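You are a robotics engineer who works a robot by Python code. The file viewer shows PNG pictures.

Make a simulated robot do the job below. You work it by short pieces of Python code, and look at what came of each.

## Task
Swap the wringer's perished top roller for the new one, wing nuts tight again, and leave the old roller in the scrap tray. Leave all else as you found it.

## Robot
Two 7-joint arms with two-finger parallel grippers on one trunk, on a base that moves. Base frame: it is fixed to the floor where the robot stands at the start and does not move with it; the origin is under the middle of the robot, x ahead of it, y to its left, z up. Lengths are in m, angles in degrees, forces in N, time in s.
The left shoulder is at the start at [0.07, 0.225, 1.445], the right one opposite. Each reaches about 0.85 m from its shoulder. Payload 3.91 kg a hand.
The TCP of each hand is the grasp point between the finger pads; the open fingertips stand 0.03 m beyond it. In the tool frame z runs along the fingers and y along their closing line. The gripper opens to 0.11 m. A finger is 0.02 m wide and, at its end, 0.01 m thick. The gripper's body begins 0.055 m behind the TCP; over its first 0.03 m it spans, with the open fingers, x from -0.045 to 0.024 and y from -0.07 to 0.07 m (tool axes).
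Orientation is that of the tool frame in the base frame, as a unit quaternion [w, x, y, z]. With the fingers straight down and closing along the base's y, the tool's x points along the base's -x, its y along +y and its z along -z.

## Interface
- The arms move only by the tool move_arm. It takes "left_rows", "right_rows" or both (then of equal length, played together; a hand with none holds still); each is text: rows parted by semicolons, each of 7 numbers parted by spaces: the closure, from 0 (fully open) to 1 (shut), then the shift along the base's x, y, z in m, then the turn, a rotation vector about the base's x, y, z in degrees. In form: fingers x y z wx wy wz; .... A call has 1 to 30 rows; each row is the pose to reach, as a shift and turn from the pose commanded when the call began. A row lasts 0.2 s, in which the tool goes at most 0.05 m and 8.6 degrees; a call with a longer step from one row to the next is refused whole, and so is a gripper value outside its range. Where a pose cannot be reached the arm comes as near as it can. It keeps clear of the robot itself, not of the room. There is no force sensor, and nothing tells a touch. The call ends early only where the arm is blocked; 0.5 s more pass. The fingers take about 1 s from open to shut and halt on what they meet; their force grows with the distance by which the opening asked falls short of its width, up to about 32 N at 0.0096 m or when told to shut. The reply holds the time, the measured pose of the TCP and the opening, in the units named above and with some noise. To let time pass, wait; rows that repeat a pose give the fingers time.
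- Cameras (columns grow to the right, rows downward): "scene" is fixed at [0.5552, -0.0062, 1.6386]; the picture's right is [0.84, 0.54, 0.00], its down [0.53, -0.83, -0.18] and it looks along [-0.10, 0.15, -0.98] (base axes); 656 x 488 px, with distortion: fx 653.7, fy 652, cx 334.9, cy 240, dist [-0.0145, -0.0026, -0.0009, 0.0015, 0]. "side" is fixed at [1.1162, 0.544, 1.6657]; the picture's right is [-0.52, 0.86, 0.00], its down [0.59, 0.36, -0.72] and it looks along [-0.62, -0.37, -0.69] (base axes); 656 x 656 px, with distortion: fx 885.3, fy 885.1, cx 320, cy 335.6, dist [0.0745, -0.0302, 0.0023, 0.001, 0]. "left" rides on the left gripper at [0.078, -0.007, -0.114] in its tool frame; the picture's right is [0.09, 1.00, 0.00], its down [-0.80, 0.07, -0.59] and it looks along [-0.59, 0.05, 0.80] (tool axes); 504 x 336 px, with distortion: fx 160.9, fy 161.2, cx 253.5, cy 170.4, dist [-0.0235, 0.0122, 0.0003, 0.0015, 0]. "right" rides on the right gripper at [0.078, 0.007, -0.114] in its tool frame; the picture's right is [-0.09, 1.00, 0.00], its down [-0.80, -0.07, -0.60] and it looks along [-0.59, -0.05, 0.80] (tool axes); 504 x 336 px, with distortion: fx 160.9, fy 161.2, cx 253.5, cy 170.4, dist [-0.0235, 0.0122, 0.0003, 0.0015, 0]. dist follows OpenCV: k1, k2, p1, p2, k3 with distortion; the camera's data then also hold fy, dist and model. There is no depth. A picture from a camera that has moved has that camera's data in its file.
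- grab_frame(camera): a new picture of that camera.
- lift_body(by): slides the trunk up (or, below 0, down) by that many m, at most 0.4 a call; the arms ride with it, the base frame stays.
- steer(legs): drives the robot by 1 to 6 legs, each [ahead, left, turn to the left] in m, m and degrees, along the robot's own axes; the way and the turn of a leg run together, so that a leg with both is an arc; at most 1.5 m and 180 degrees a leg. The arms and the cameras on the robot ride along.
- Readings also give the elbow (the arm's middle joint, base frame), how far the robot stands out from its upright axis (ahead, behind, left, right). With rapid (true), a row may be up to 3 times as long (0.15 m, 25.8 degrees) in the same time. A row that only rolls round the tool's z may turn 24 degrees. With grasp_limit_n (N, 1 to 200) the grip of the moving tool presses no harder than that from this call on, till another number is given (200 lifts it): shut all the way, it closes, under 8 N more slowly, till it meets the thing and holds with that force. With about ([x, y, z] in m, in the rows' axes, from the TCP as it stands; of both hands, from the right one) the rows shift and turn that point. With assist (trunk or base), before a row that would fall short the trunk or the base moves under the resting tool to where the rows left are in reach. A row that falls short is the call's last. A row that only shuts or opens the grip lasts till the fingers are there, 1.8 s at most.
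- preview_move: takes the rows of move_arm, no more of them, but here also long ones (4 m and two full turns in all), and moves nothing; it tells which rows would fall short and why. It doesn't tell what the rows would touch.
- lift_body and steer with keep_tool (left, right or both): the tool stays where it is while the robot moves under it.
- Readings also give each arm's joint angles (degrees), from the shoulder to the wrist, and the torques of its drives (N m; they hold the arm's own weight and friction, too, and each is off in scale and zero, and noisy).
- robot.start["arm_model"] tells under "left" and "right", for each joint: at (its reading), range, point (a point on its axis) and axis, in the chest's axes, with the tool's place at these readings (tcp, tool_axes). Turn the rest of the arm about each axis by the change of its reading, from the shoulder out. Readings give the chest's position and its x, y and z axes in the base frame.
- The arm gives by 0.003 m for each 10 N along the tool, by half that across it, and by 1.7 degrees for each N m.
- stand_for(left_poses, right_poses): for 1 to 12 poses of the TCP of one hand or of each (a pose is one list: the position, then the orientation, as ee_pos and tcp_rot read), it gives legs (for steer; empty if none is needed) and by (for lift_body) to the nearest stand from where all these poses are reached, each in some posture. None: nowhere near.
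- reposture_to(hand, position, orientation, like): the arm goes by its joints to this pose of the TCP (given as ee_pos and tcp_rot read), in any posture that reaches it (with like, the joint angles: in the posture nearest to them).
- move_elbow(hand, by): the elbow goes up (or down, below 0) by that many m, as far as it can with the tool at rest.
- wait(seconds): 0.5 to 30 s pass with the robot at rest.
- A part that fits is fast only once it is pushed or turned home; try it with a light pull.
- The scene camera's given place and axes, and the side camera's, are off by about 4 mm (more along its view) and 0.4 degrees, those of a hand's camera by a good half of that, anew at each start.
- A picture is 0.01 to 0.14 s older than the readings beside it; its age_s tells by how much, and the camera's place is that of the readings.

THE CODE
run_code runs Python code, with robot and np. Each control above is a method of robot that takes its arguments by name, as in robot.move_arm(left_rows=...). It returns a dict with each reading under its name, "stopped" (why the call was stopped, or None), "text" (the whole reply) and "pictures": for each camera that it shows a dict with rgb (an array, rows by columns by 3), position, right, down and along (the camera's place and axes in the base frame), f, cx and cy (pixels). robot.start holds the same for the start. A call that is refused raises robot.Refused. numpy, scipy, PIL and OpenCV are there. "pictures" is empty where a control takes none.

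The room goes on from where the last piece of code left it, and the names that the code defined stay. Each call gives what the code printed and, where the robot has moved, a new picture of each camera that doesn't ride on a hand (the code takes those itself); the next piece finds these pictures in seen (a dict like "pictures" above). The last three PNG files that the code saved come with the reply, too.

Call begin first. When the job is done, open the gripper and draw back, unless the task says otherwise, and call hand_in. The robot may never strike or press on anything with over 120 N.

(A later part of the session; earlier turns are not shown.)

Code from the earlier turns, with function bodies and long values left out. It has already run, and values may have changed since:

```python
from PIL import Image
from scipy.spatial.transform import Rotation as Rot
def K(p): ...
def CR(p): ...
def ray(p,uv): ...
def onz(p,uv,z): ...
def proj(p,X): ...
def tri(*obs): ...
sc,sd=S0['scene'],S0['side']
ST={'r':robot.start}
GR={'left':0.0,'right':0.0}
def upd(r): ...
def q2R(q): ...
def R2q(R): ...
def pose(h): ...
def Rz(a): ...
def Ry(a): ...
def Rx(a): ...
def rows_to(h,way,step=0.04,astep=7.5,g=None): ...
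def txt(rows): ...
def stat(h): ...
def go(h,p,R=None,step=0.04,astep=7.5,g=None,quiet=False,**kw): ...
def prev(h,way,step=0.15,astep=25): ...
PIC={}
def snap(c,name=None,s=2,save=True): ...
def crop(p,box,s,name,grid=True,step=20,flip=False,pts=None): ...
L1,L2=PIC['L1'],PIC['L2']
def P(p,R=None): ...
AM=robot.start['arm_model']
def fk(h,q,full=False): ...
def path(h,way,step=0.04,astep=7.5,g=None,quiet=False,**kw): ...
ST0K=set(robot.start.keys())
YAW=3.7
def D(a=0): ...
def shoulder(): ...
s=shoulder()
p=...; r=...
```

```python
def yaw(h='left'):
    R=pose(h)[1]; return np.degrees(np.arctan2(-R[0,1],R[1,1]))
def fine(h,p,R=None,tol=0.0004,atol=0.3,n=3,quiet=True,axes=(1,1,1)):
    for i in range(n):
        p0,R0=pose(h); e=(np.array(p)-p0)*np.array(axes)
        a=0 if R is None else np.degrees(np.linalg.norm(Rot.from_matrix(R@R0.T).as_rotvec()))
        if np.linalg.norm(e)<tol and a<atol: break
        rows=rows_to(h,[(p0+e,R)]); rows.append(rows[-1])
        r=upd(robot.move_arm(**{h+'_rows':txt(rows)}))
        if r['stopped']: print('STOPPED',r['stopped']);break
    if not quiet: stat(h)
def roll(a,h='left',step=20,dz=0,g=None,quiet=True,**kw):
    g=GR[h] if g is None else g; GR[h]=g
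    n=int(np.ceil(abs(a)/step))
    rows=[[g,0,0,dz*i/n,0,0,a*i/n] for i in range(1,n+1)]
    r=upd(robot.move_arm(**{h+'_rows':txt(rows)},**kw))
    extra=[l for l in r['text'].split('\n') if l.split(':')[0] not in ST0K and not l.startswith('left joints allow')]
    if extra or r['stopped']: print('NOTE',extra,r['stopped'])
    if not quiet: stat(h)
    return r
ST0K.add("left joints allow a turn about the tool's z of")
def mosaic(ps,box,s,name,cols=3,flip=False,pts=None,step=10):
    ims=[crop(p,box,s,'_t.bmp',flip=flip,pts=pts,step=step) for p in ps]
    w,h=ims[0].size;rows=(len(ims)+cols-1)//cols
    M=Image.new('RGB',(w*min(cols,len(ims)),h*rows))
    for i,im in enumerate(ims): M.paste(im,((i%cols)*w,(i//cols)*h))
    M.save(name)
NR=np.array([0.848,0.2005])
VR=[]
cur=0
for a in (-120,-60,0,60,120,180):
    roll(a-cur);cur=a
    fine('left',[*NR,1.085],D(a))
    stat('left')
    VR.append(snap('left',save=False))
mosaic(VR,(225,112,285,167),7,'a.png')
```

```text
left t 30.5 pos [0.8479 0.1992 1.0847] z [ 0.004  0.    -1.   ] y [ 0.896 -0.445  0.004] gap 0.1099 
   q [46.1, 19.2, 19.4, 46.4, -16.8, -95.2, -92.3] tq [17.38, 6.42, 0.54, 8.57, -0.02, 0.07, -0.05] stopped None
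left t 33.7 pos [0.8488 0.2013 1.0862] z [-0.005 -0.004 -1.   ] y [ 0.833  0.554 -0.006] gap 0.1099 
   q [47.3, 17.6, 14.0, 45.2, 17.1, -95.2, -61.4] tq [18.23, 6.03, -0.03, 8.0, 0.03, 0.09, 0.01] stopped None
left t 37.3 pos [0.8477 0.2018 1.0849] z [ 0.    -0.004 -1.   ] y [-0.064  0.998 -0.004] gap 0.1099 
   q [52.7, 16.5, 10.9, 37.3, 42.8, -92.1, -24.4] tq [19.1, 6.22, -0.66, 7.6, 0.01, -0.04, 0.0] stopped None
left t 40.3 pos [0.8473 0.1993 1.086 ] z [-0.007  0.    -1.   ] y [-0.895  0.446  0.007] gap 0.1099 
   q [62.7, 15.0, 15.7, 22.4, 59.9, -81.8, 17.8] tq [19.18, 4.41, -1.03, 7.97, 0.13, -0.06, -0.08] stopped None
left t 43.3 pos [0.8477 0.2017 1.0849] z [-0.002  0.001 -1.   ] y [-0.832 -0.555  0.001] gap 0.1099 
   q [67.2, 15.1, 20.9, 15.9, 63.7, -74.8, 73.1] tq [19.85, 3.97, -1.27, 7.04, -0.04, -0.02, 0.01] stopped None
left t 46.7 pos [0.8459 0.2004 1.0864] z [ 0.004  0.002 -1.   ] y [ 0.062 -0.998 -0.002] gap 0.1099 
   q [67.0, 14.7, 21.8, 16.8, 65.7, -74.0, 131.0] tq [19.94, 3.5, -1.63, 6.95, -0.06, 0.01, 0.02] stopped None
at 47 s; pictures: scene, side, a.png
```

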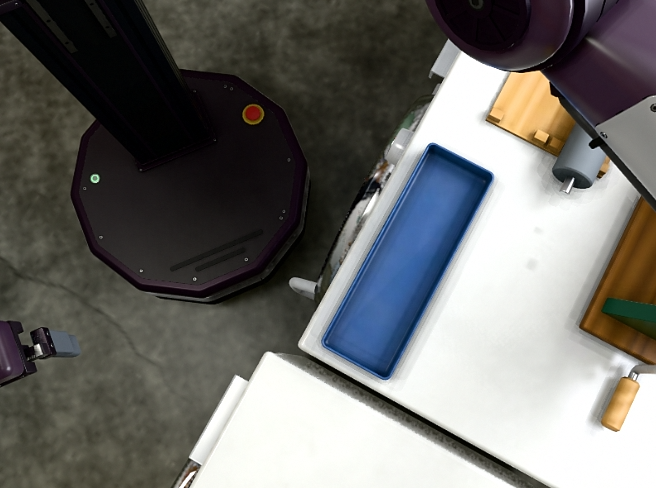

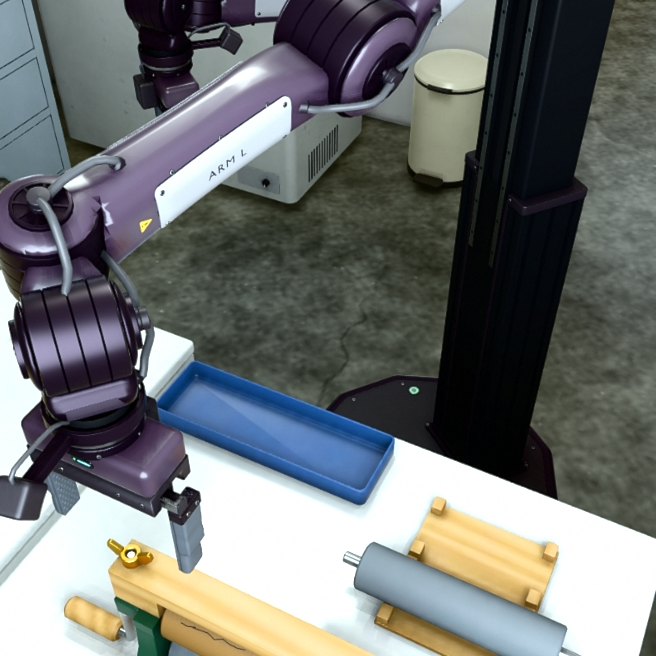

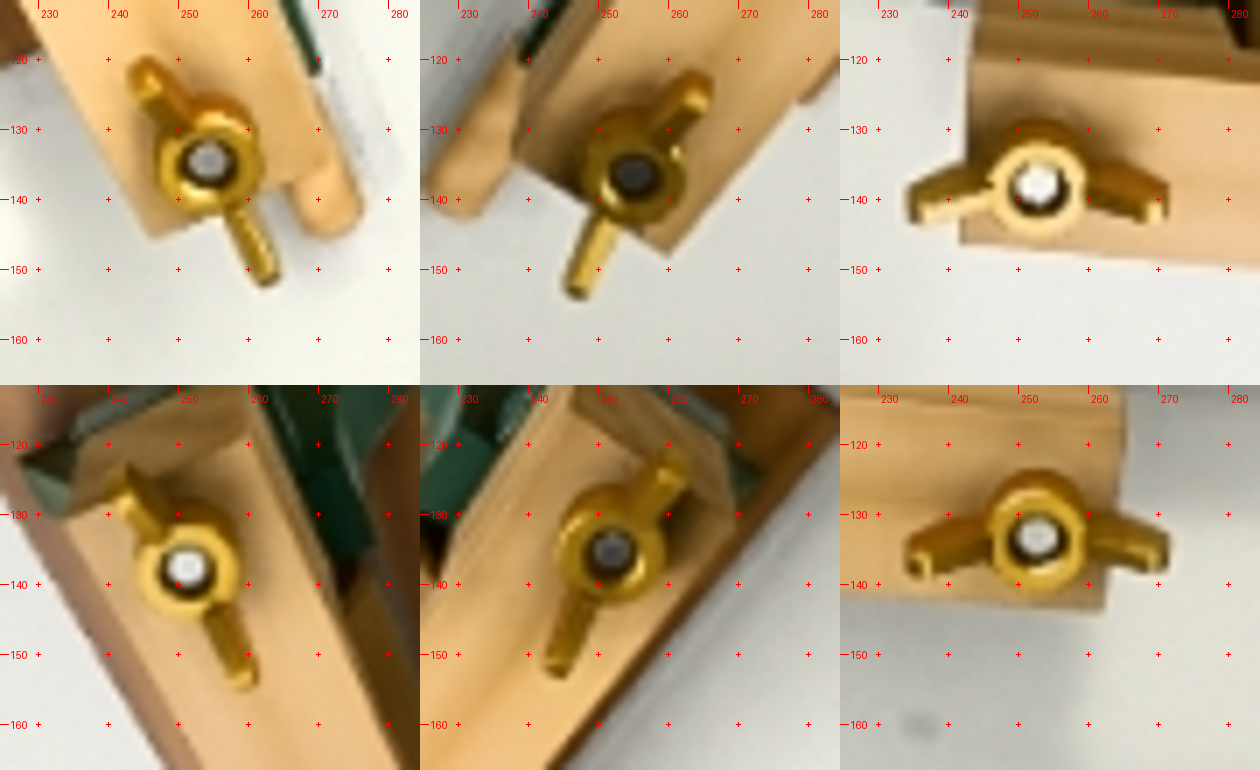

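```python
def mp(i,x,y,box=(225,112),s=7,w=420,h=385,cols=3): return (box[0]+(x-(i%cols)*w)/s-.5, box[1]+(y-(i//cols)*h)/s-.5)
hub=[(210,166),(633,177),(1038,189),(188,571),(611,555),(1038,540)]
print('hub',tri(*[(VR[i],mp(i,*hub[i])) for i in range(6)]))
stud=[(209,160),(634,173),(1038,184),(187,566),(611,550),(1037,536)]
print('stud',tri(*[(VR[i],mp(i,*stud[i])) for i in range(6)]))
tipA=[(266,276),(577,289),(921,215),(124,492),(671,478),(1156,563)]
tipB=[(147,88),(698,98),(1156,212),(246,681),(556,670),(919,568)]
A=tri(*[(VR[i],mp(i,*tipA[i])) for i in range(6)]);B=tri(*[(VR[i],mp(i,*tipB[i])) for i in range(6)]);print(A,B,np.degrees(np.arctan2(*(B[0]-A[0])[[1,0]])))
print('beam corner far right',tri((VR[1],mp(1,668,255)),(VR[2],mp(2,959,241))) , 'near right',tri((VR[0],mp(0,153,239)),(VR[1],mp(1,514,160)),(VR[2],mp(2,971,57)),(VR[5],mp(5,1104,610))))
print(tri((VR[2],mp(2,*hub[2])),(PIC['R1'],(253.5,121.5)),(L1,(196.5,80)),(sd,(130.5,553))))
for i in range(6): print(proj(VR[i],[0.848,0.2,1.031]),mp(i,*hub[i]))
```

```text
hub (array([0.8501, 0.2013, 1.0298]), [0.0013, 0.0001, 0.0014, 0.0004, 0.0009, 0.0002])
stud (array([0.8501, 0.2013, 1.028 ]), [0.0015, 0.0002, 0.0014, 0.0003, 0.0008, 0.0004])
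(array([0.8529, 0.1831, 1.038 ]), [0.0016, 0.0001, 0.0017, 0.0009, 0.001, 0.0005]) (array([0.847 , 0.2197, 1.0385]), [0.0011, 0.0003, 0.0014, 0.0006, 0.0008, 0.0006]) 99.15742515074948
beam corner far right (array([0.8686, 0.1886, 1.0174]), [0.0005, 0.0005]) near right (array([0.8343, 0.1875, 1.0199]), [0.0016, 0.0009, 0.0008, 0.0003])
(array([0.8492, 0.2006, 1.0321]), [0.0009, 0.0001, 0.0005, 0.0011])
[[254.274  137.6389]] (254.5, 135.21428571428572)
[[252.8952 136.9813]] (254.92857142857142, 136.78571428571428)
[[252.926  136.4356]] (252.78571428571428, 138.5)
[[252.2753 137.0847]] (251.35714285714286, 138.07142857142858)
[[254.6273 136.7723]] (251.78571428571428, 135.78571428571428)
[[253.7974 135.7786]] (252.78571428571428, 133.64285714285714)
at 47 s; pictures: none, as the robot has not moved
```

```python
roll(-270+5.5,quiet=False)
def wait(s=0.5): return upd(robot.wait(seconds=s))
NR=np.array([0.8500,0.2012])
T=np.array([*NR,1.085])
for i in range(3):
    wait(); print('w',pose('left')[0]-T, ST['r']['chest position'])
for k in range(4):
    go('left',T,D(-84.5),quiet=True); print('m',ST['r']['t'],pose('left')[0]-T,yaw())
    wait(); print('w',pose('left')[0]-T,ST['r']['left_joint angles'],ST['r']['chest position'])
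```

```text
left t 51.0 pos [0.8462 0.2003 1.0861] z [ 0.     0.013 -1.   ] y [0.987 0.163 0.002] gap 0.1099 
   q [51.8, 24.0, 18.1, 35.4, -46.9, -91.4, -29.0] tq [18.75, 7.45, 0.58, 7.79, 0.14, -0.04, -0.02] stopped None
w [-0.0036 -0.0008  0.0015] [0.0749, 0.1557, 1.4451]
w [-0.0036 -0.0008  0.0015] [0.0749, 0.1557, 1.4451]
w [-0.0036 -0.0008  0.0014] [0.0749, 0.1557, 1.4451]
m 53.1 [ 0.0016  0.0004 -0.0011] -80.91696926101194
w [ 0.0012  0.     -0.0013] [52.9, 24.7, 17.7, 33.3, -46.0, -89.8, -30.6] [0.0749, 0.1557, 1.4451]
m 54.2 [-0.0003  0.0012  0.001 ] -80.91696926101194
w [-0.0006  0.0017  0.0012] [52.4, 24.4, 18.4, 34.2, -46.8, -90.5, -30.0] [0.0749, 0.1557, 1.4451]
m 55.3 [-0.0001  0.0003 -0.0018] -80.91658912988711
w [ 0.0003  0.0002 -0.0016] [53.0, 24.6, 16.9, 33.1, -45.5, -89.8, -30.5] [0.0749, 0.1557, 1.4451]
m 56.2 [ 0.0009 -0.0006  0.0022] -80.82913262578172
w [ 0.0008 -0.0007  0.0019] [52.7, 24.4, 17.9, 34.0, -46.4, -90.3, -30.1] [0.0749, 0.1557, 1.4451]
at 57 s; pictures: scene, side
```

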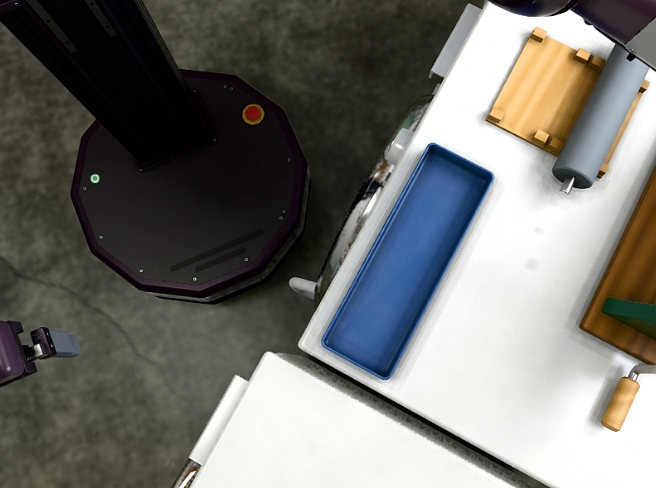

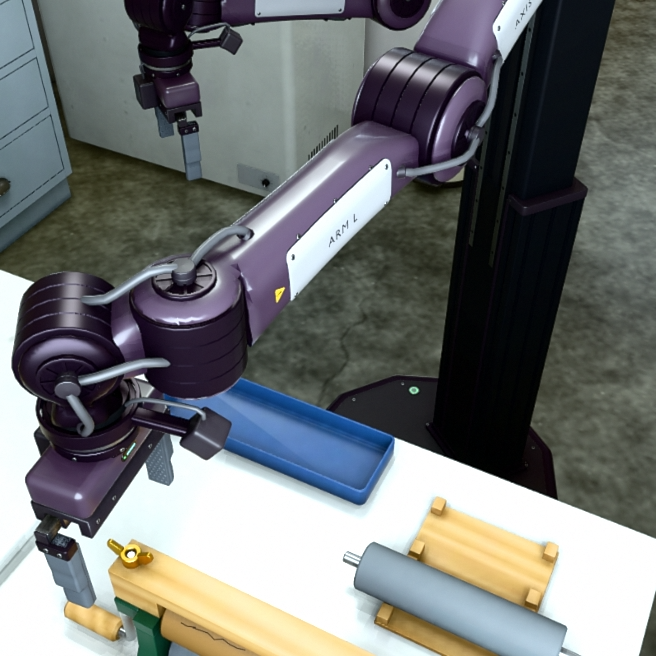

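```python
def rel(h,d=(0,0,0),w=(0,0,0),n=1,hold=0,g=None,**kw):
    g=GR[h] if g is None else g; GR[h]=g
    rows=[[g,*(np.array(d)*i/n),*(np.array(w)*i/n)] for i in range(1,n+1)]; rows+= [rows[-1]]*hold
    r=upd(robot.move_arm(**{h+'_rows':txt(rows)},**kw))
    extra=[l for l in r['text'].split('\n') if l.split(':')[0] not in ST0K]
    if extra or r['stopped']: print('NOTE',extra,r['stopped'])
    return r
def tilt(h='left'):
    z=pose(h)[1][:,2]; return np.degrees(z[:2]).round(2)
for k in range(3):
    rel('left'); wait(); print('zero',pose('left')[0]-T,tilt())
for k in range(4):
    rel('left',0.5*(T-pose('left')[0])); wait(); print('half',pose('left')[0]-T,tilt())
for k in range(6):
    roll(30,step=15); print('roll',round(yaw(),1),pose('left')[0]-T,tilt(),ST['r']['left_joint angles'],ST['r']['left_joint torques'][6])
for k in range(6):
    roll(-30,step=15); print('roll',round(yaw(),1),pose('left')[0]-T,tilt(),ST['r']['left_joint angles'],ST['r']['left_joint torques'][6])
```

```text
zero [ 0.0008 -0.0007  0.0019] [ 0.17 -0.15]
zero [ 0.0008 -0.0006  0.0019] [ 0.17 -0.15]
zero [ 0.0008 -0.0007  0.0019] [ 0.17 -0.15]
half [-0.0003 -0.0012  0.001 ] [ 0.1  -0.24]
half [-0.0004 -0.0003  0.0001] [ 0.17 -0.15]
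half [-0.0005 -0.0003 -0.0001] [ 0.17 -0.15]
half [ 0.0002 -0.001  -0.0003] [ 0.1  -0.24]
roll -50.8 [ 0.001  -0.0009  0.    ] [0.05 0.1 ] [49.5, 21.9, 19.6, 39.8, -33.9, -92.9, -11.6] 0.03
roll -20.5 [ 0.     -0.0004  0.0009] [0.06 0.34] [47.4, 19.9, 19.1, 44.0, -19.5, -94.6, 6.0] -0.02
roll 9.4 [ 0.     -0.0005  0.0005] [-0.03  0.34] [46.6, 18.7, 17.0, 45.8, -4.4, -95.1, 23.0] -0.08
roll 39.5 [-0.0004 -0.0007  0.0008] [-0.33  0.25] [47.4, 18.0, 14.6, 45.0, 10.7, -95.2, 40.2] -0.07
roll 69.3 [ 0.0001 -0.0006  0.0007] [-0.57  0.02] [49.4, 17.5, 12.1, 42.0, 25.3, -94.3, 57.4] -0.06
roll 99.5 [-0.0002 -0.0005  0.0008] [-0.31 -0.19] [52.7, 16.8, 10.9, 37.3, 39.3, -92.4, 74.7] -0.04
roll 69.1 [0.0011 0.0006 0.    ] [-0.57  0.02] [49.5, 17.5, 11.9, 41.8, 26.1, -94.4, 56.5] 0.0
roll 39.2 [-0.0007 -0.0003 -0.0007] [-0.3  0.5] [47.3, 18.0, 13.8, 45.1, 12.3, -95.1, 38.6] 0.01
roll 9.1 [-0.0006 -0.0011 -0.0003] [-0.03  0.34] [46.5, 18.6, 16.7, 46.0, -2.1, -95.1, 20.6] -0.03
roll -21.0 [ 0.0008 -0.0008  0.0005] [-0.05  0.36] [47.2, 19.7, 18.7, 44.6, -16.5, -94.8, 3.0] 0.01
roll -50.9 [ 0.0006 -0.0008  0.0004] [0.05 0.1 ] [48.7, 21.2, 19.9, 41.3, -30.7, -93.6, -14.7] 0.01
roll -80.9 [ 0.0007 -0.0006  0.    ] [ 0.09 -0.07] [52.4, 24.3, 18.0, 34.4, -46.0, -90.3, -30.4] -0.05
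at 72 s; pictures: scene, side
```

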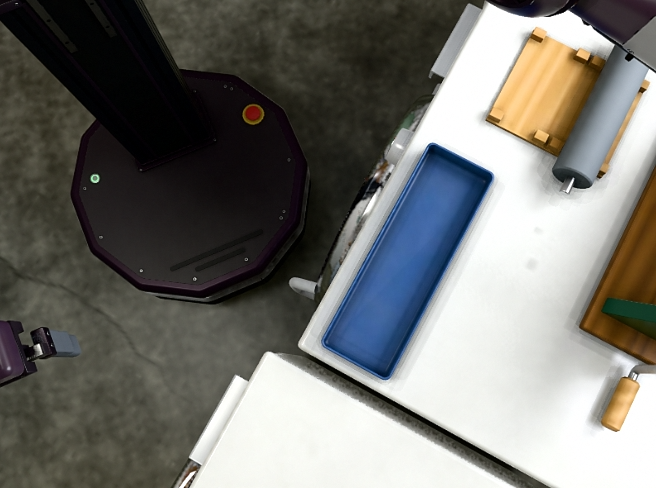

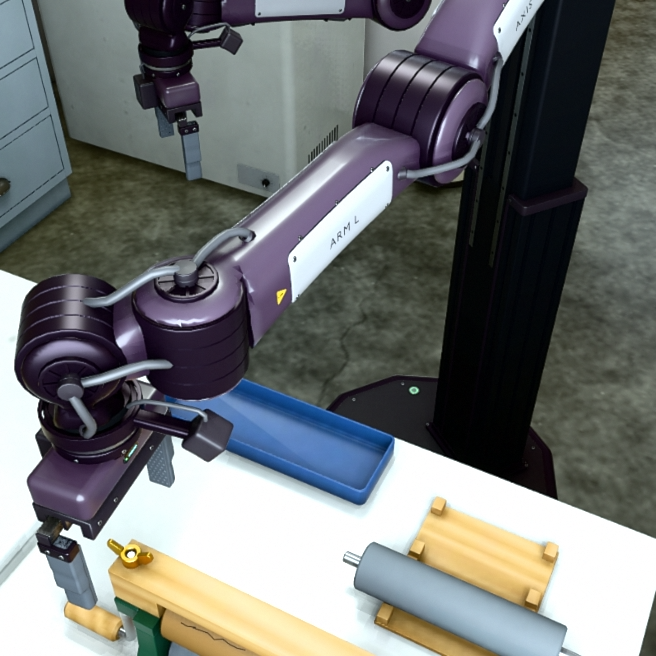

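```python
def G(gap): return float(np.clip(1-gap/0.11,0,1))
def grip(gap,h='left',**kw):
    GR[h]=G(gap); r=upd(robot.move_arm(**{h+'_rows':txt([[GR[h],0,0,0,0,0,0]])},**kw)); 
    r=wait(0.5); return r[h+'_finger_gap']
def fine(h,p,R=None,tol=0.0006,n=4,gain=0.5,axes=(1,1,1),quiet=True):
    for i in range(n):
        p0,R0=pose(h); e=(np.array(p)-p0)*np.array(axes)
        w=np.zeros(3) if R is None else np.degrees(Rot.from_matrix(R@R0.T).as_rotvec())
        if np.linalg.norm(e)<tol and np.linalg.norm(w)<0.5: break
        k=gain if np.linalg.norm(e)<0.004 else 0.8
        rel(h,e*k,w*(0.6 if np.linalg.norm(w)>0.4 else 0),hold=1)
    if not quiet: stat(h)
print(grip(0.026))
p=snap('left','a',save=False)
rel('left',(0,0,-0.027),n=4,hold=1)
fine('left',[*NR,1.058],D(-84.5),quiet=False)
p2=snap('left','b',save=False)
z0=pose('left')[0][2]
for k in range(1,12):
    rel('left',(0,0,-0.001),hold=1); r=ST['r']
    lag=pose('left')[0][2]-(z0-0.001*k)
    print(k,pose('left')[0],round(lag,4),r['left_joint torques'])
    if lag>0.002: break
p3=snap('left','c',save=False)
mosaic([p,p2,p3],(215,105,295,185),5,'a.png')
```

```text
0.0254
left t 77.7 pos [0.8501 0.2019 1.0587] z [ 0.003  0.003 -1.   ] y [0.987 0.158 0.003] gap 0.0254 
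   q [52.1, 25.1, 14.0, 30.5, -42.1, -84.9, -32.8] tq [17.68, 6.52, 1.37, 8.25, -0.01, 0.01, 0.04] stopped None
1 [0.8519 0.2014 1.0554] -0.0023 [18.38, 7.41, 1.0, 7.85, 0.1, 0.04, -0.05]
2 [0.8514 0.202  1.0567] 0.0 [17.83, 7.0, 1.38, 8.24, -0.03, -0.06, 0.02]
3 [0.8501 0.2002 1.0567] 0.001 [17.48, 6.49, 0.93, 7.64, 0.11, 0.08, 0.0]
4 [0.8515 0.2004 1.0529] -0.0018 [18.51, 7.62, 0.97, 7.67, 0.12, 0.08, -0.06]
5 [0.8504 0.2022 1.0534] -0.0003 [18.04, 6.68, 1.38, 8.15, 0.0, 0.03, 0.04]
6 [0.8515 0.201  1.0519] -0.0008 [18.46, 7.45, 1.01, 7.94, 0.09, 0.06, -0.08]
7 [0.8515 0.2006 1.0515] -0.0002 [17.84, 6.31, 1.04, 7.58, 0.02, 0.01, -0.02]
8 [0.8513 0.2006 1.0515] 0.0008 [17.09, 5.66, 0.73, 6.52, 0.01, 0.19, -0.04]
9 [0.8514 0.2006 1.0515] 0.0018 [16.23, 5.41, 0.65, 6.04, -0.03, 0.29, -0.05]
10 [0.8514 0.2006 1.0515] 0.0028 [15.59, 4.78, 0.69, 5.66, -0.03, 0.36, -0.06]
at 83 s; pictures: scene, side, a.png
```

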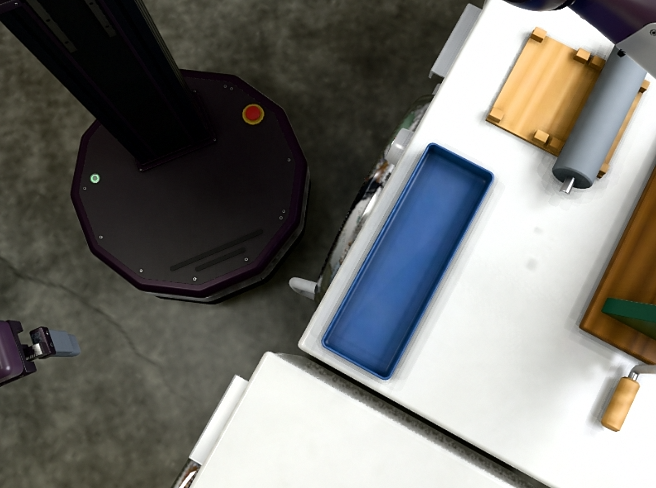

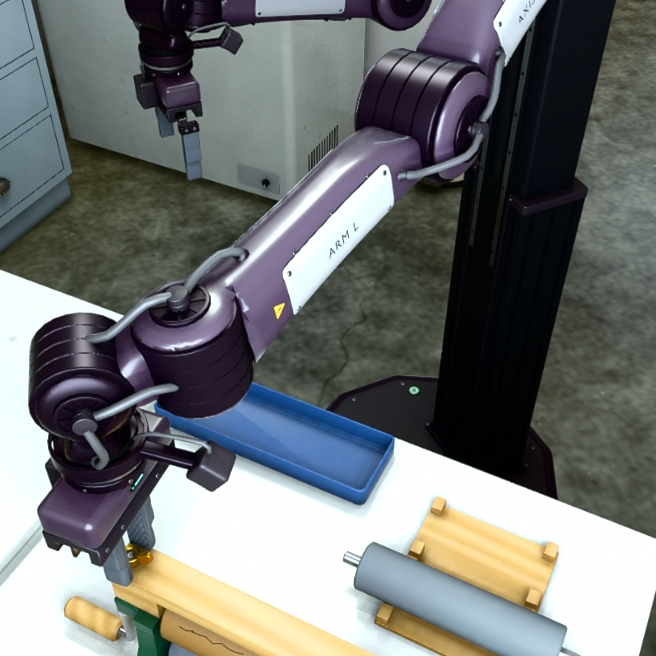

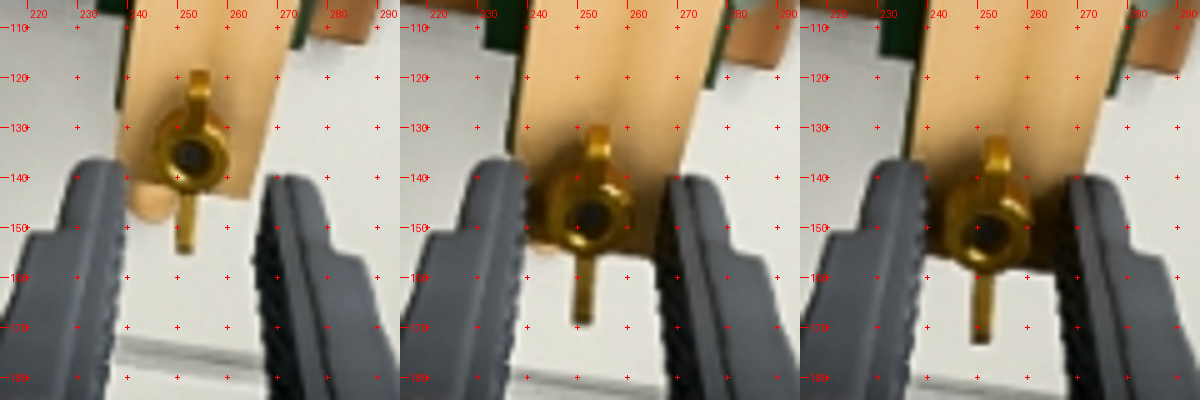

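```python
rel('left',(0,0,0.0048),hold=1)
fine('left',[*NR,1.0535],D(-84.5),quiet=False)
print('gap',grip(0.0)); stat('left')
ps=[snap('left',save=False)]
y0=yaw()
for k in range(1,11):
    roll(4); r=ST['r']
    print(4*k,round(yaw()-y0,1),pose('left')[0],r['left_finger_gap'],r['left_joint torques'])
    if k%2==0: ps.append(snap('left',save=False))
    if 4*k-(yaw()-y0)>5: break
mosaic(ps,(215,105,295,185),5,'a.png')
```

```text
left t 85.0 pos [0.8498 0.201  1.053 ] z [ 0.003  0.003 -1.   ] y [0.987 0.158 0.003] gap 0.0255 
   q [52.1, 25.1, 13.3, 29.9, -41.5, -84.0, -33.2] tq [17.67, 6.48, 1.42, 8.15, 0.01, -0.06, 0.01] stopped None
gap 0.0158
left t 86.3 pos [0.849  0.2008 1.0543] z [ 0.004  0.005 -1.   ] y [0.987 0.158 0.005] gap 0.0158 
   q [52.4, 25.2, 13.2, 29.3, -41.1, -83.9, -33.5] tq [19.06, 8.17, 1.25, 8.22, 0.28, 0.15, -0.03] stopped None
4 4.2 [0.8491 0.2009 1.0543] 0.0158 [17.52, 8.08, 0.83, 7.09, 0.28, -0.06, 0.07]
8 8.0 [0.8491 0.201  1.0543] 0.0158 [17.58, 8.51, 1.26, 7.97, 0.31, -0.36, 0.05]
12 11.9 [0.849  0.2011 1.0543] 0.0158 [16.75, 8.9, 0.73, 7.12, 0.36, -0.29, 0.06]
16 15.8 [0.8491 0.2011 1.0543] 0.0158 [15.99, 8.71, 1.21, 7.5, 0.36, -0.46, 0.03]
20 20.0 [0.8492 0.2011 1.0543] 0.0158 [17.72, 8.8, 0.91, 8.31, 0.36, -0.14, 0.03]
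24 23.9 [0.8492 0.2011 1.0543] 0.0158 [17.89, 8.0, 1.13, 8.74, 0.29, -0.05, 0.03]
28 27.9 [0.8492 0.2012 1.0543] 0.0158 [17.93, 8.19, 1.27, 8.87, 0.29, -0.2, 0.04]
32 31.9 [0.8493 0.2012 1.0543] 0.0158 [16.04, 8.16, 1.1, 7.75, 0.23, -0.42, 0.04]
36 35.9 [0.8493 0.2012 1.0544] 0.0158 [16.48, 7.69, 0.86, 7.82, 0.28, -0.16, 0.02]
40 39.8 [0.8493 0.2012 1.0544] 0.0158 [15.93, 8.03, 0.84, 7.73, 0.29, -0.39, 0.04]
at 91 s; pictures: scene, side, a.png
```

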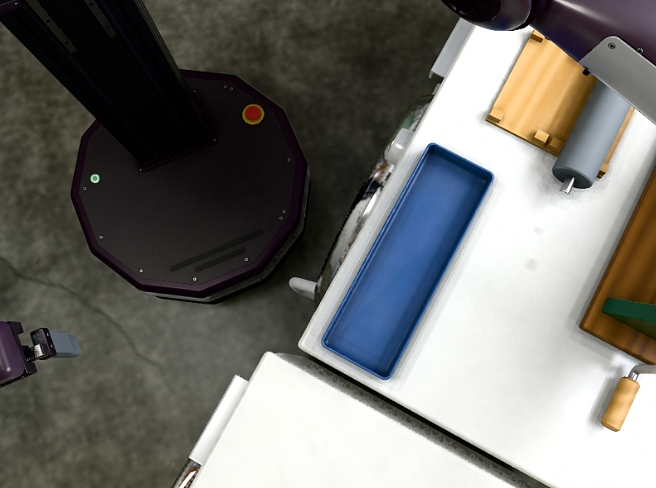

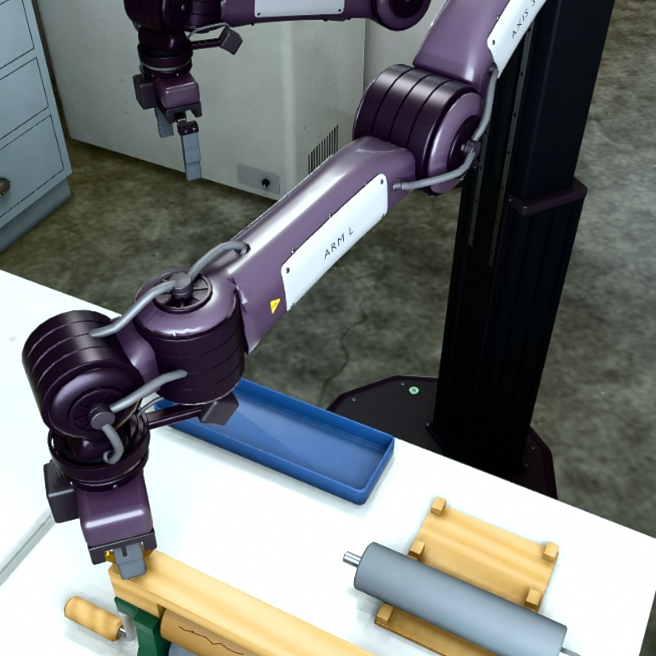

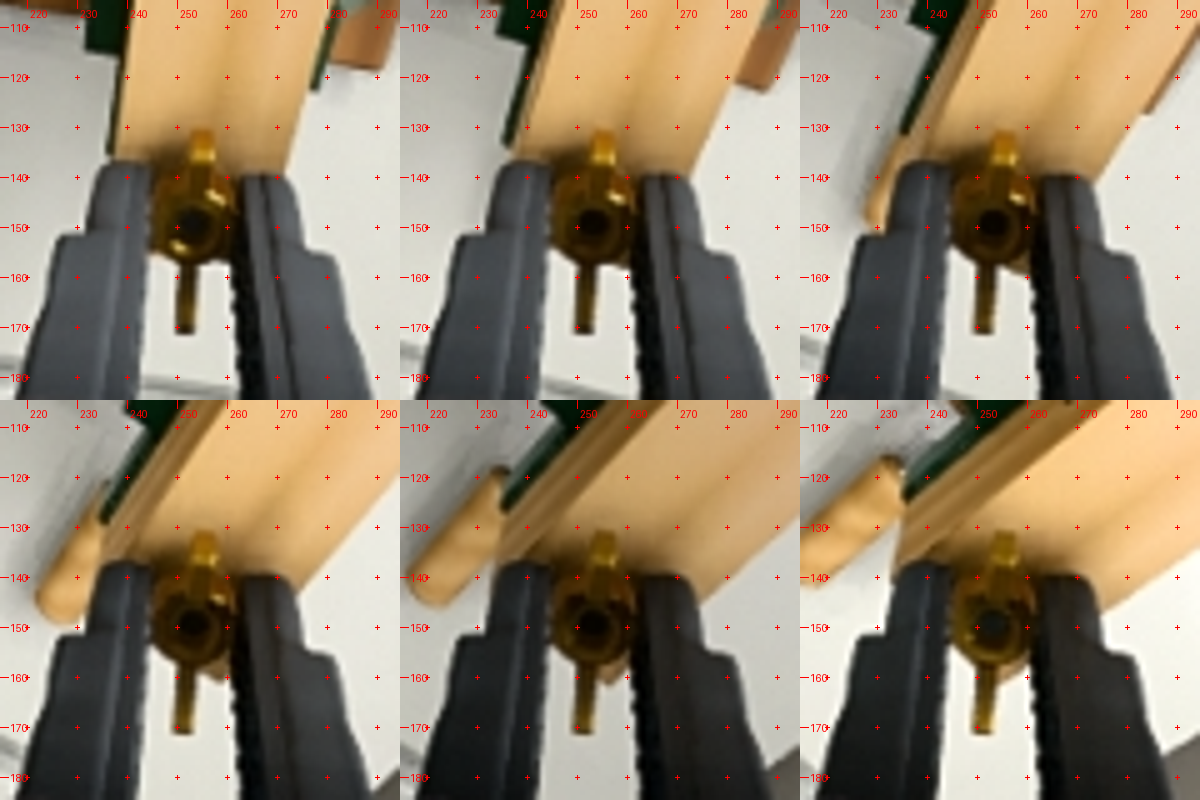

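```python
for k in range(4):
    roll(35,step=12,dz=0.0003); r=ST['r']
    print(round(yaw(),1),pose('left')[0],r['left_finger_gap'],r['left_joint torques'])
z=pose('left')[0][2]
rel('left',(0,0,0.003),hold=1); print('pull',pose('left')[0][2]-z,ST['r']['left_joint torques'])
rel('left',(0,0,-0.003),hold=1); print('back',pose('left')[0][2]-z,ST['r']['left_joint torques'])
p=snap('left',save=False)
print(grip(0.056)); stat('left')
p2=snap('left',save=False)
mosaic([p,p2],(215,105,295,185),5,'a.png')
```

```text
-5.6 [0.8511 0.202  1.0534] 0.0158 [16.47, 5.58, 0.4, 6.77, 0.07, -0.48, 0.01]
29.1 [0.851  0.2023 1.0536] 0.0158 [16.96, 3.92, -0.32, 6.74, 0.03, -0.73, 0.02]
64.4 [0.8506 0.2022 1.0551] 0.0158 [17.76, 2.54, -0.61, 7.9, -0.07, -0.68, 0.04]
99.3 [0.8502 0.2023 1.0552] 0.0158 [19.05, 2.48, -0.32, 7.51, -0.04, -0.3, 0.03]
pull 0.0 [21.83, 3.18, -0.65, 9.67, -0.11, -0.39, -0.04]
back 0.0 [19.36, 2.69, -0.62, 7.18, -0.17, -0.61, -0.04]
0.0557
left t 97.2 pos [0.8501 0.2002 1.0537] z [-0.003  0.003 -1.   ] y [-0.986 -0.165  0.003] gap 0.0557 
   q [55.4, 15.5, 15.0, 28.8, 41.3, -84.2, 71.5] tq [19.08, 5.46, -0.69, 8.01, 0.03, 0.03, -0.03] stopped None
at 97 s; pictures: scene, side, a.png
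```

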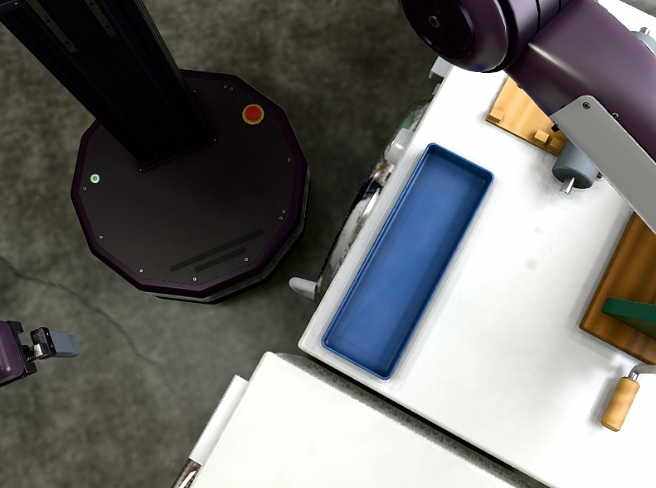

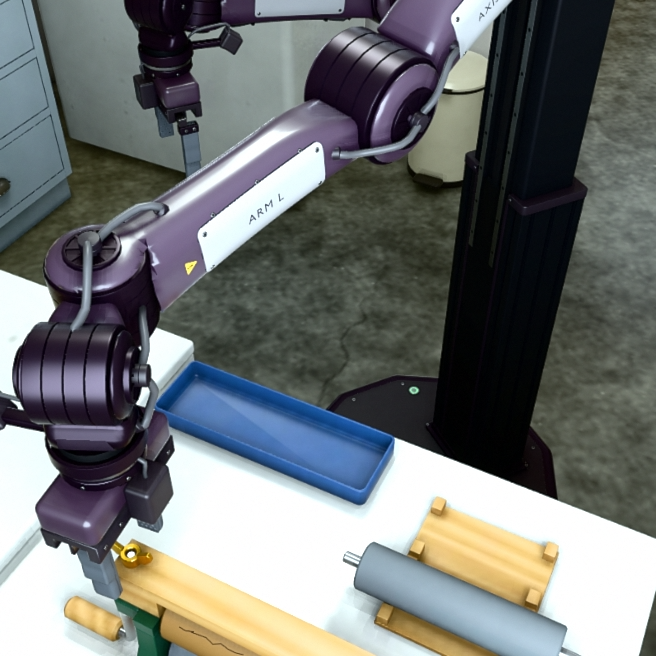

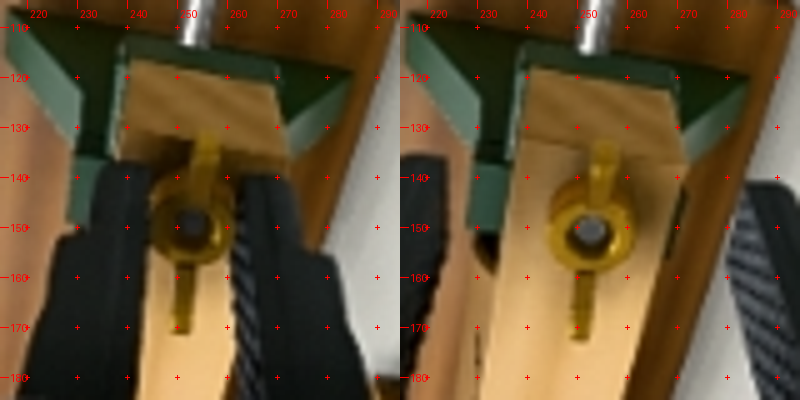

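```python
LOG=[]
def unscrew(N,y0,z,dz=0.0007,n=1,tag=''):
    # hand open at y0+180 on entry
    for k in range(n):
        roll(-180,step=20)
        fine('left',[*N,z],D(y0-YAW),n=3)
        g=grip(0.0); pa=pose('left')[0]
        roll(180,step=12,dz=dz); pb=pose('left')[0]; t7=ST['r']['left_joint torques'][6]
        rel('left',(0,0,0.0035),hold=1); pc=pose('left')[0]; tq=ST['r']['left_joint torques']
        z+=dz
        pic=snap('left',save=False)
        print(tag,'gap',g,ST['r']['left_finger_gap'],pa,pb,'rise %.4f pull %.4f'%(pb[2]-pa[2],pc[2]-pb[2]),'t7',t7,'tq1',tq[0],'yaw %.1f'%yaw())
        if pc[2]-pb[2]>0.002 or (tq[0]<20.0 and pc[2]-pb[2]>0.001):
            LOG.append((pic,None)); return z,True
        rel('left',(0,0,-0.0035))
        grip(0.056)
        LOG.append((pic,snap('side',save=False)))
    return z,False
LOG.append((p,snap('side',save=False)))
zR,free=unscrew(NR,-80.9,1.0545,n=3)
mosaic([l[0] for l in LOG],(215,105,295,185),4,'a.png',cols=4)
mosaic([sd]+[l[1] for l in LOG if l[1] is not None],(110,533,160,578),6,'b.png',cols=5)
```

```text
gap 0.0157 0.0157 [0.8502 0.201  1.0545] [0.8492 0.2016 1.0557] rise 0.0012 pull 0.0000 t7 0.05 tq1 20.27 yaw 99.2
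 gap 0.0157 0.0157 [0.8503 0.201  1.0552] [0.8486 0.2017 1.0551] rise -0.0001 pull 0.0000 t7 0.0 tq1 21.35 yaw 99.5
 gap 0.0155 0.0155 [0.8498 0.2015 1.0559] [0.8506 0.2014 1.0552] rise -0.0007 pull 0.0000 t7 0.04 tq1 19.78 yaw 99.5
at 132 s; pictures: scene, side, a.png, b.png
```

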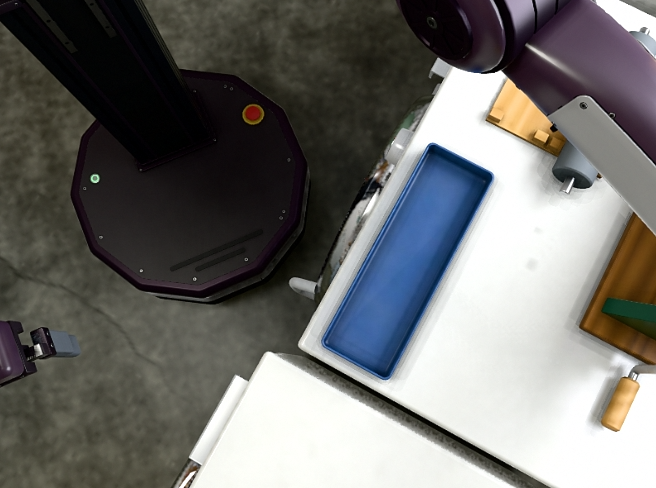

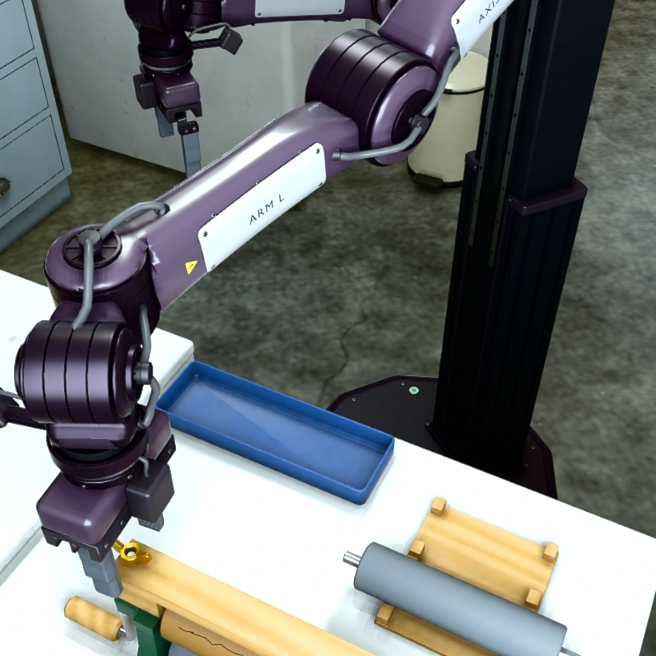

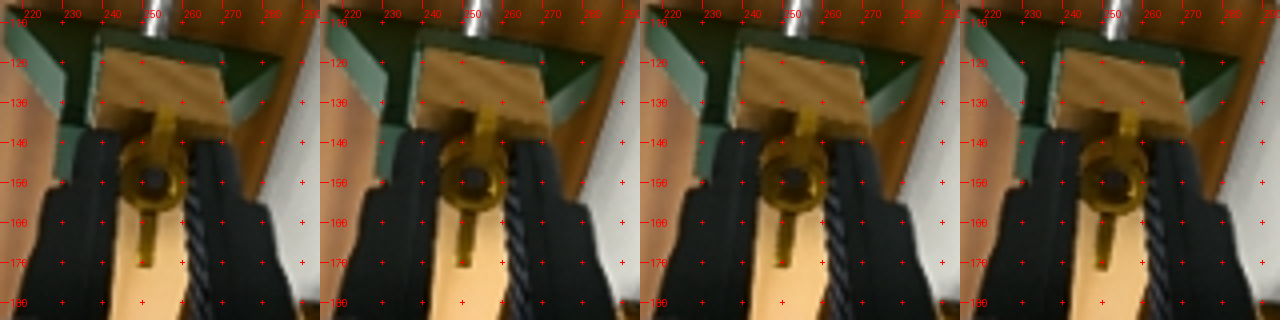

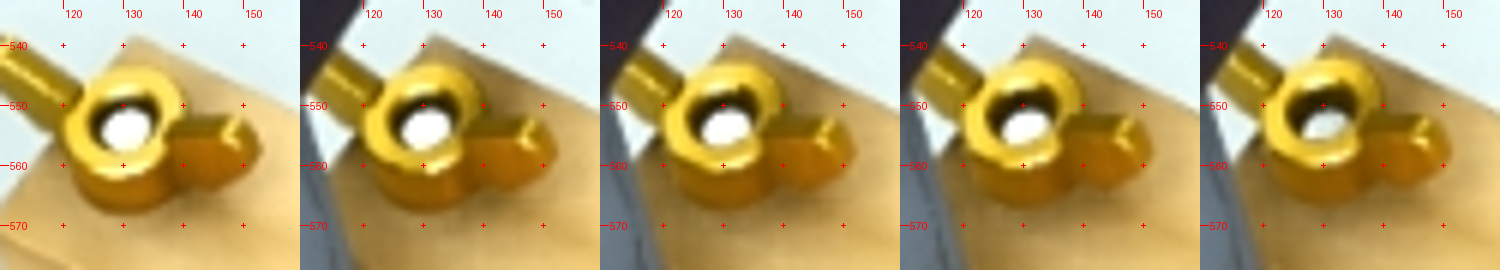

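```python
print(proj(sd,[[0.8485,0.2009,1.032],[0.8485,0.2009,1.033]]))
LOG=LOG[-1:]
zR,free=unscrew(NR,-81.5,1.056,dz=0.00055,n=5)
print(zR,free)
mosaic([l[0] for l in LOG],(215,105,295,185),3,'a.png',cols=6)
mosaic([l[1] for l in LOG if l[1] is not None],(110,533,160,578),5,'b.png',cols=6)
```

```text
[[130.0204 552.4712]
 [129.845  551.7875]]
 gap 0.0156 0.0156 [0.8498 0.2011 1.0556] [0.8504 0.2009 1.056 ] rise 0.0004 pull 0.0000 t7 0.06 tq1 20.51 yaw 98.8
 gap 0.0158 0.0157 [0.8508 0.2002 1.0556] [0.8502 0.2009 1.0574] rise 0.0018 pull 0.0000 t7 0.0 tq1 21.59 yaw 98.8
 gap 0.0157 0.0157 [0.8498 0.2009 1.0567] [0.8508 0.2017 1.0574] rise 0.0007 pull 0.0000 t7 0.01 tq1 22.2 yaw 99.4
 gap 0.0157 0.0157 [0.851  0.2009 1.0585] [0.8492 0.2022 1.0591] rise 0.0006 pull 0.0000 t7 -0.03 tq1 21.84 yaw 98.8
 gap 0.0155 0.0155 [0.8501 0.2019 1.0585] [0.8486 0.2021 1.0597] rise 0.0012 pull 0.0029 t7 -0.06 tq1 19.53 yaw 98.8
1.0587500000000003 True
at 183 s; pictures: scene, side, a.png, b.png
```

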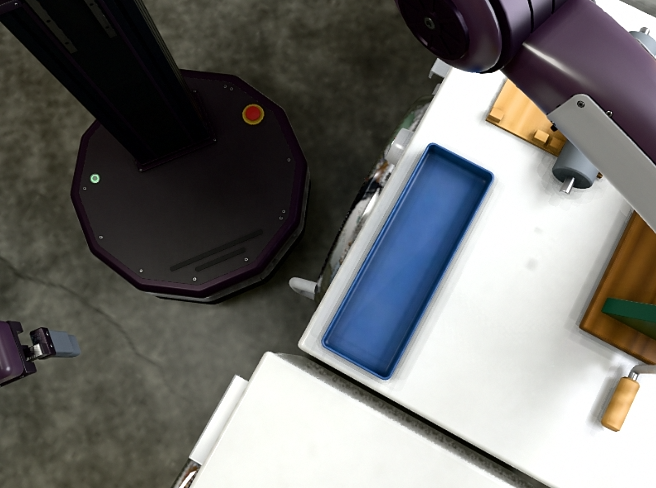

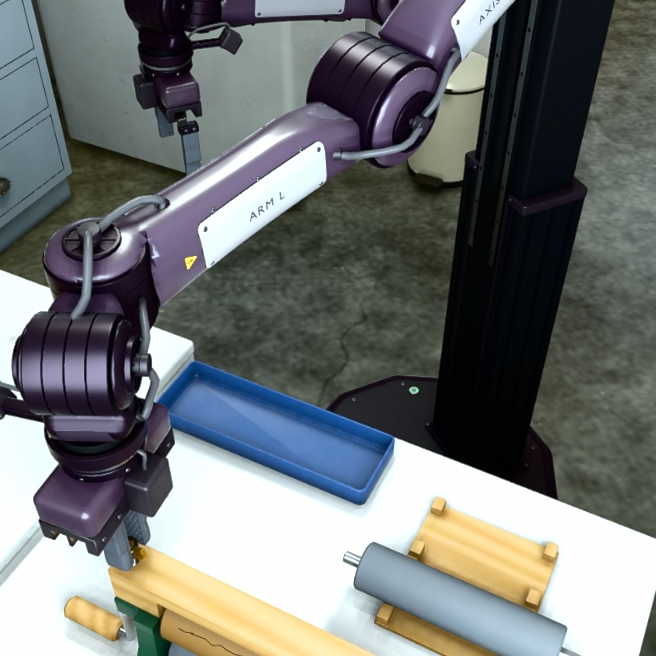

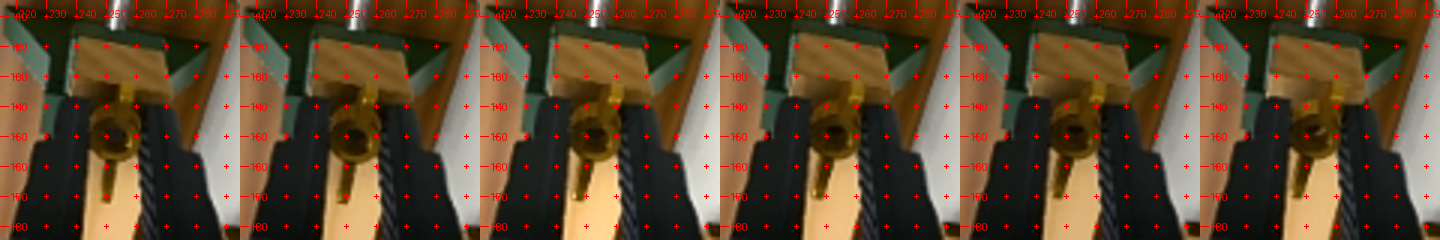

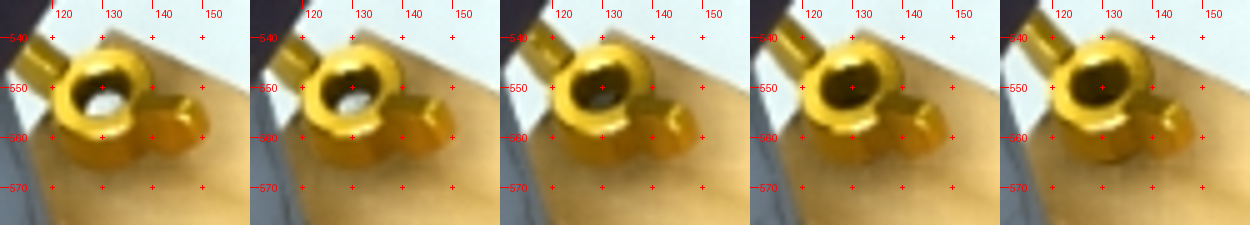

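```python
ps=[];ss=[]
for k in range(5):
    rel('left',(0,0,0.004),n=2,hold=1); r=ST['r']; print(pose('left')[0],r['left_finger_gap'],r['left_joint torques'])
    if k%2==0: ps.append(snap('left',save=False)); ss.append(snap('side',save=False))
mosaic(ps,(215,105,295,185),5,'a.png')
mosaic(ss,(90,510,170,590),5,'b.png')
```

```text
[0.8504 0.2008 1.0659] 0.0155 [19.33, 5.75, -0.78, 7.88, 0.02, 0.02, -0.02]
[0.8502 0.2005 1.0697] 0.0155 [19.54, 5.84, -0.87, 7.7, 0.0, 0.07, 0.0]
[0.8497 0.2009 1.0743] 0.0155 [19.61, 4.96, -0.78, 7.91, 0.02, -0.01, 0.01]
[0.849  0.2007 1.0789] 0.0155 [18.8, 5.95, -0.46, 8.03, 0.03, 0.0, -0.02]
[0.8513 0.2005 1.0837] 0.0155 [19.45, 6.02, -0.58, 7.82, 0.05, -0.04, 0.0]
at 188 s; pictures: scene, side, a.png, b.png
```

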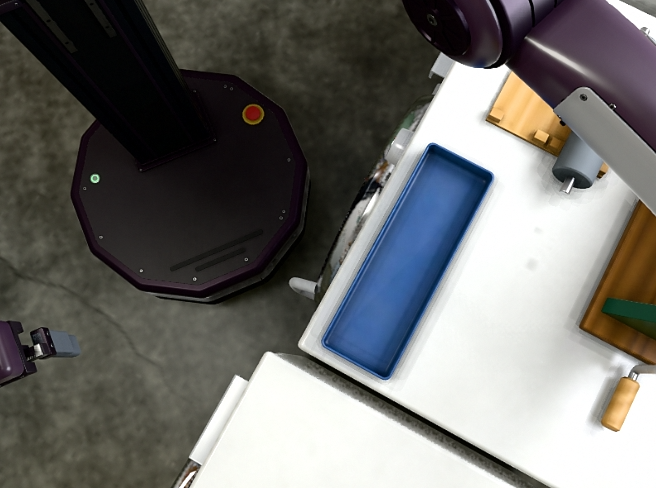

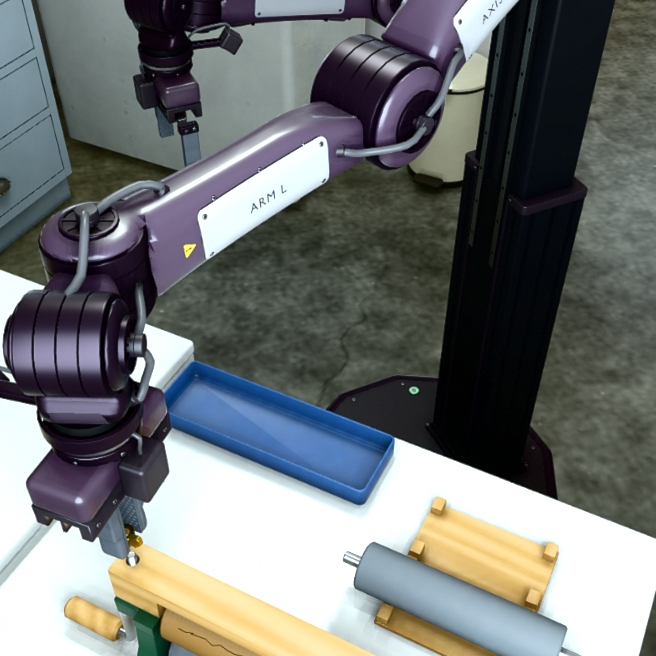

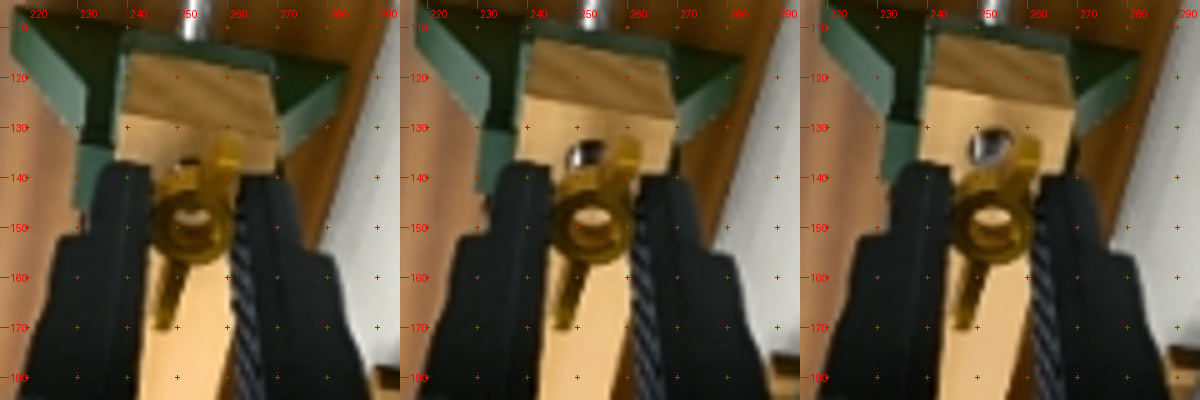

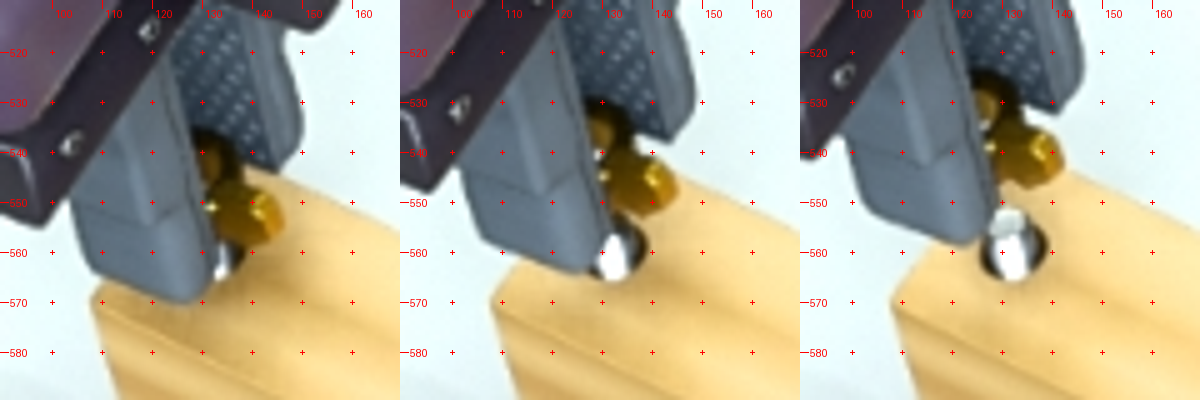

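```python
REFR=ps; REFRs=ss
def touch(h='left',step=0.001,maxn=15,need=3,verbose=True):
    z=pose(h)[0][2];still=0;tot=0
    for k in range(maxn):
        rel(h,(0,0,-step),hold=1);tot+=step; zn=pose(h)[0][2]
        still=still+1 if abs(zn-z)<0.00025 else 0
        if verbose: print('  ',k,pose(h)[0],ST['r'][h+'_joint torques'])
        z=zn
        if still>=need: return True
    return False
PR=np.array([0.66,0.07])
way=[([0.80,0.17,1.08],D(95)),([0.74,0.13,1.03],D(95)),([*PR,0.94],D(95)),([*PR,0.90],D(95))]
r=prev('left',way)
if 'every row' in r['text']:
    path('left',way,step=0.025)
    fine('left',[*PR,0.895],D(95),quiet=False)
    p=snap('left',save=False); crop(p,(150,20,370,190),5,'a.png')
```

```text
every row is in reach
left t 191.6 pos [0.6585 0.0704 0.8996] z [ 0.001  0.004 -1.   ] y [-0.988 -0.152 -0.002] gap 0.0155 
   q [26.3, -9.4, 13.1, 54.4, 52.0, -71.7, 74.6] tq [14.82, -0.27, -1.9, 7.53, -0.06, 0.1, -0.01] stopped None
left t 193.5 pos [0.6606 0.0703 0.8941] z [ 0.001  0.002 -1.   ] y [-0.988 -0.152 -0.002] gap 0.0155 
   q [27.2, -9.4, 14.4, 52.6, 50.4, -70.5, 75.4] tq [15.15, 0.35, -1.75, 7.23, -0.05, 0.13, 0.0] stopped None
at 194 s; pictures: scene, side, a.png
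```

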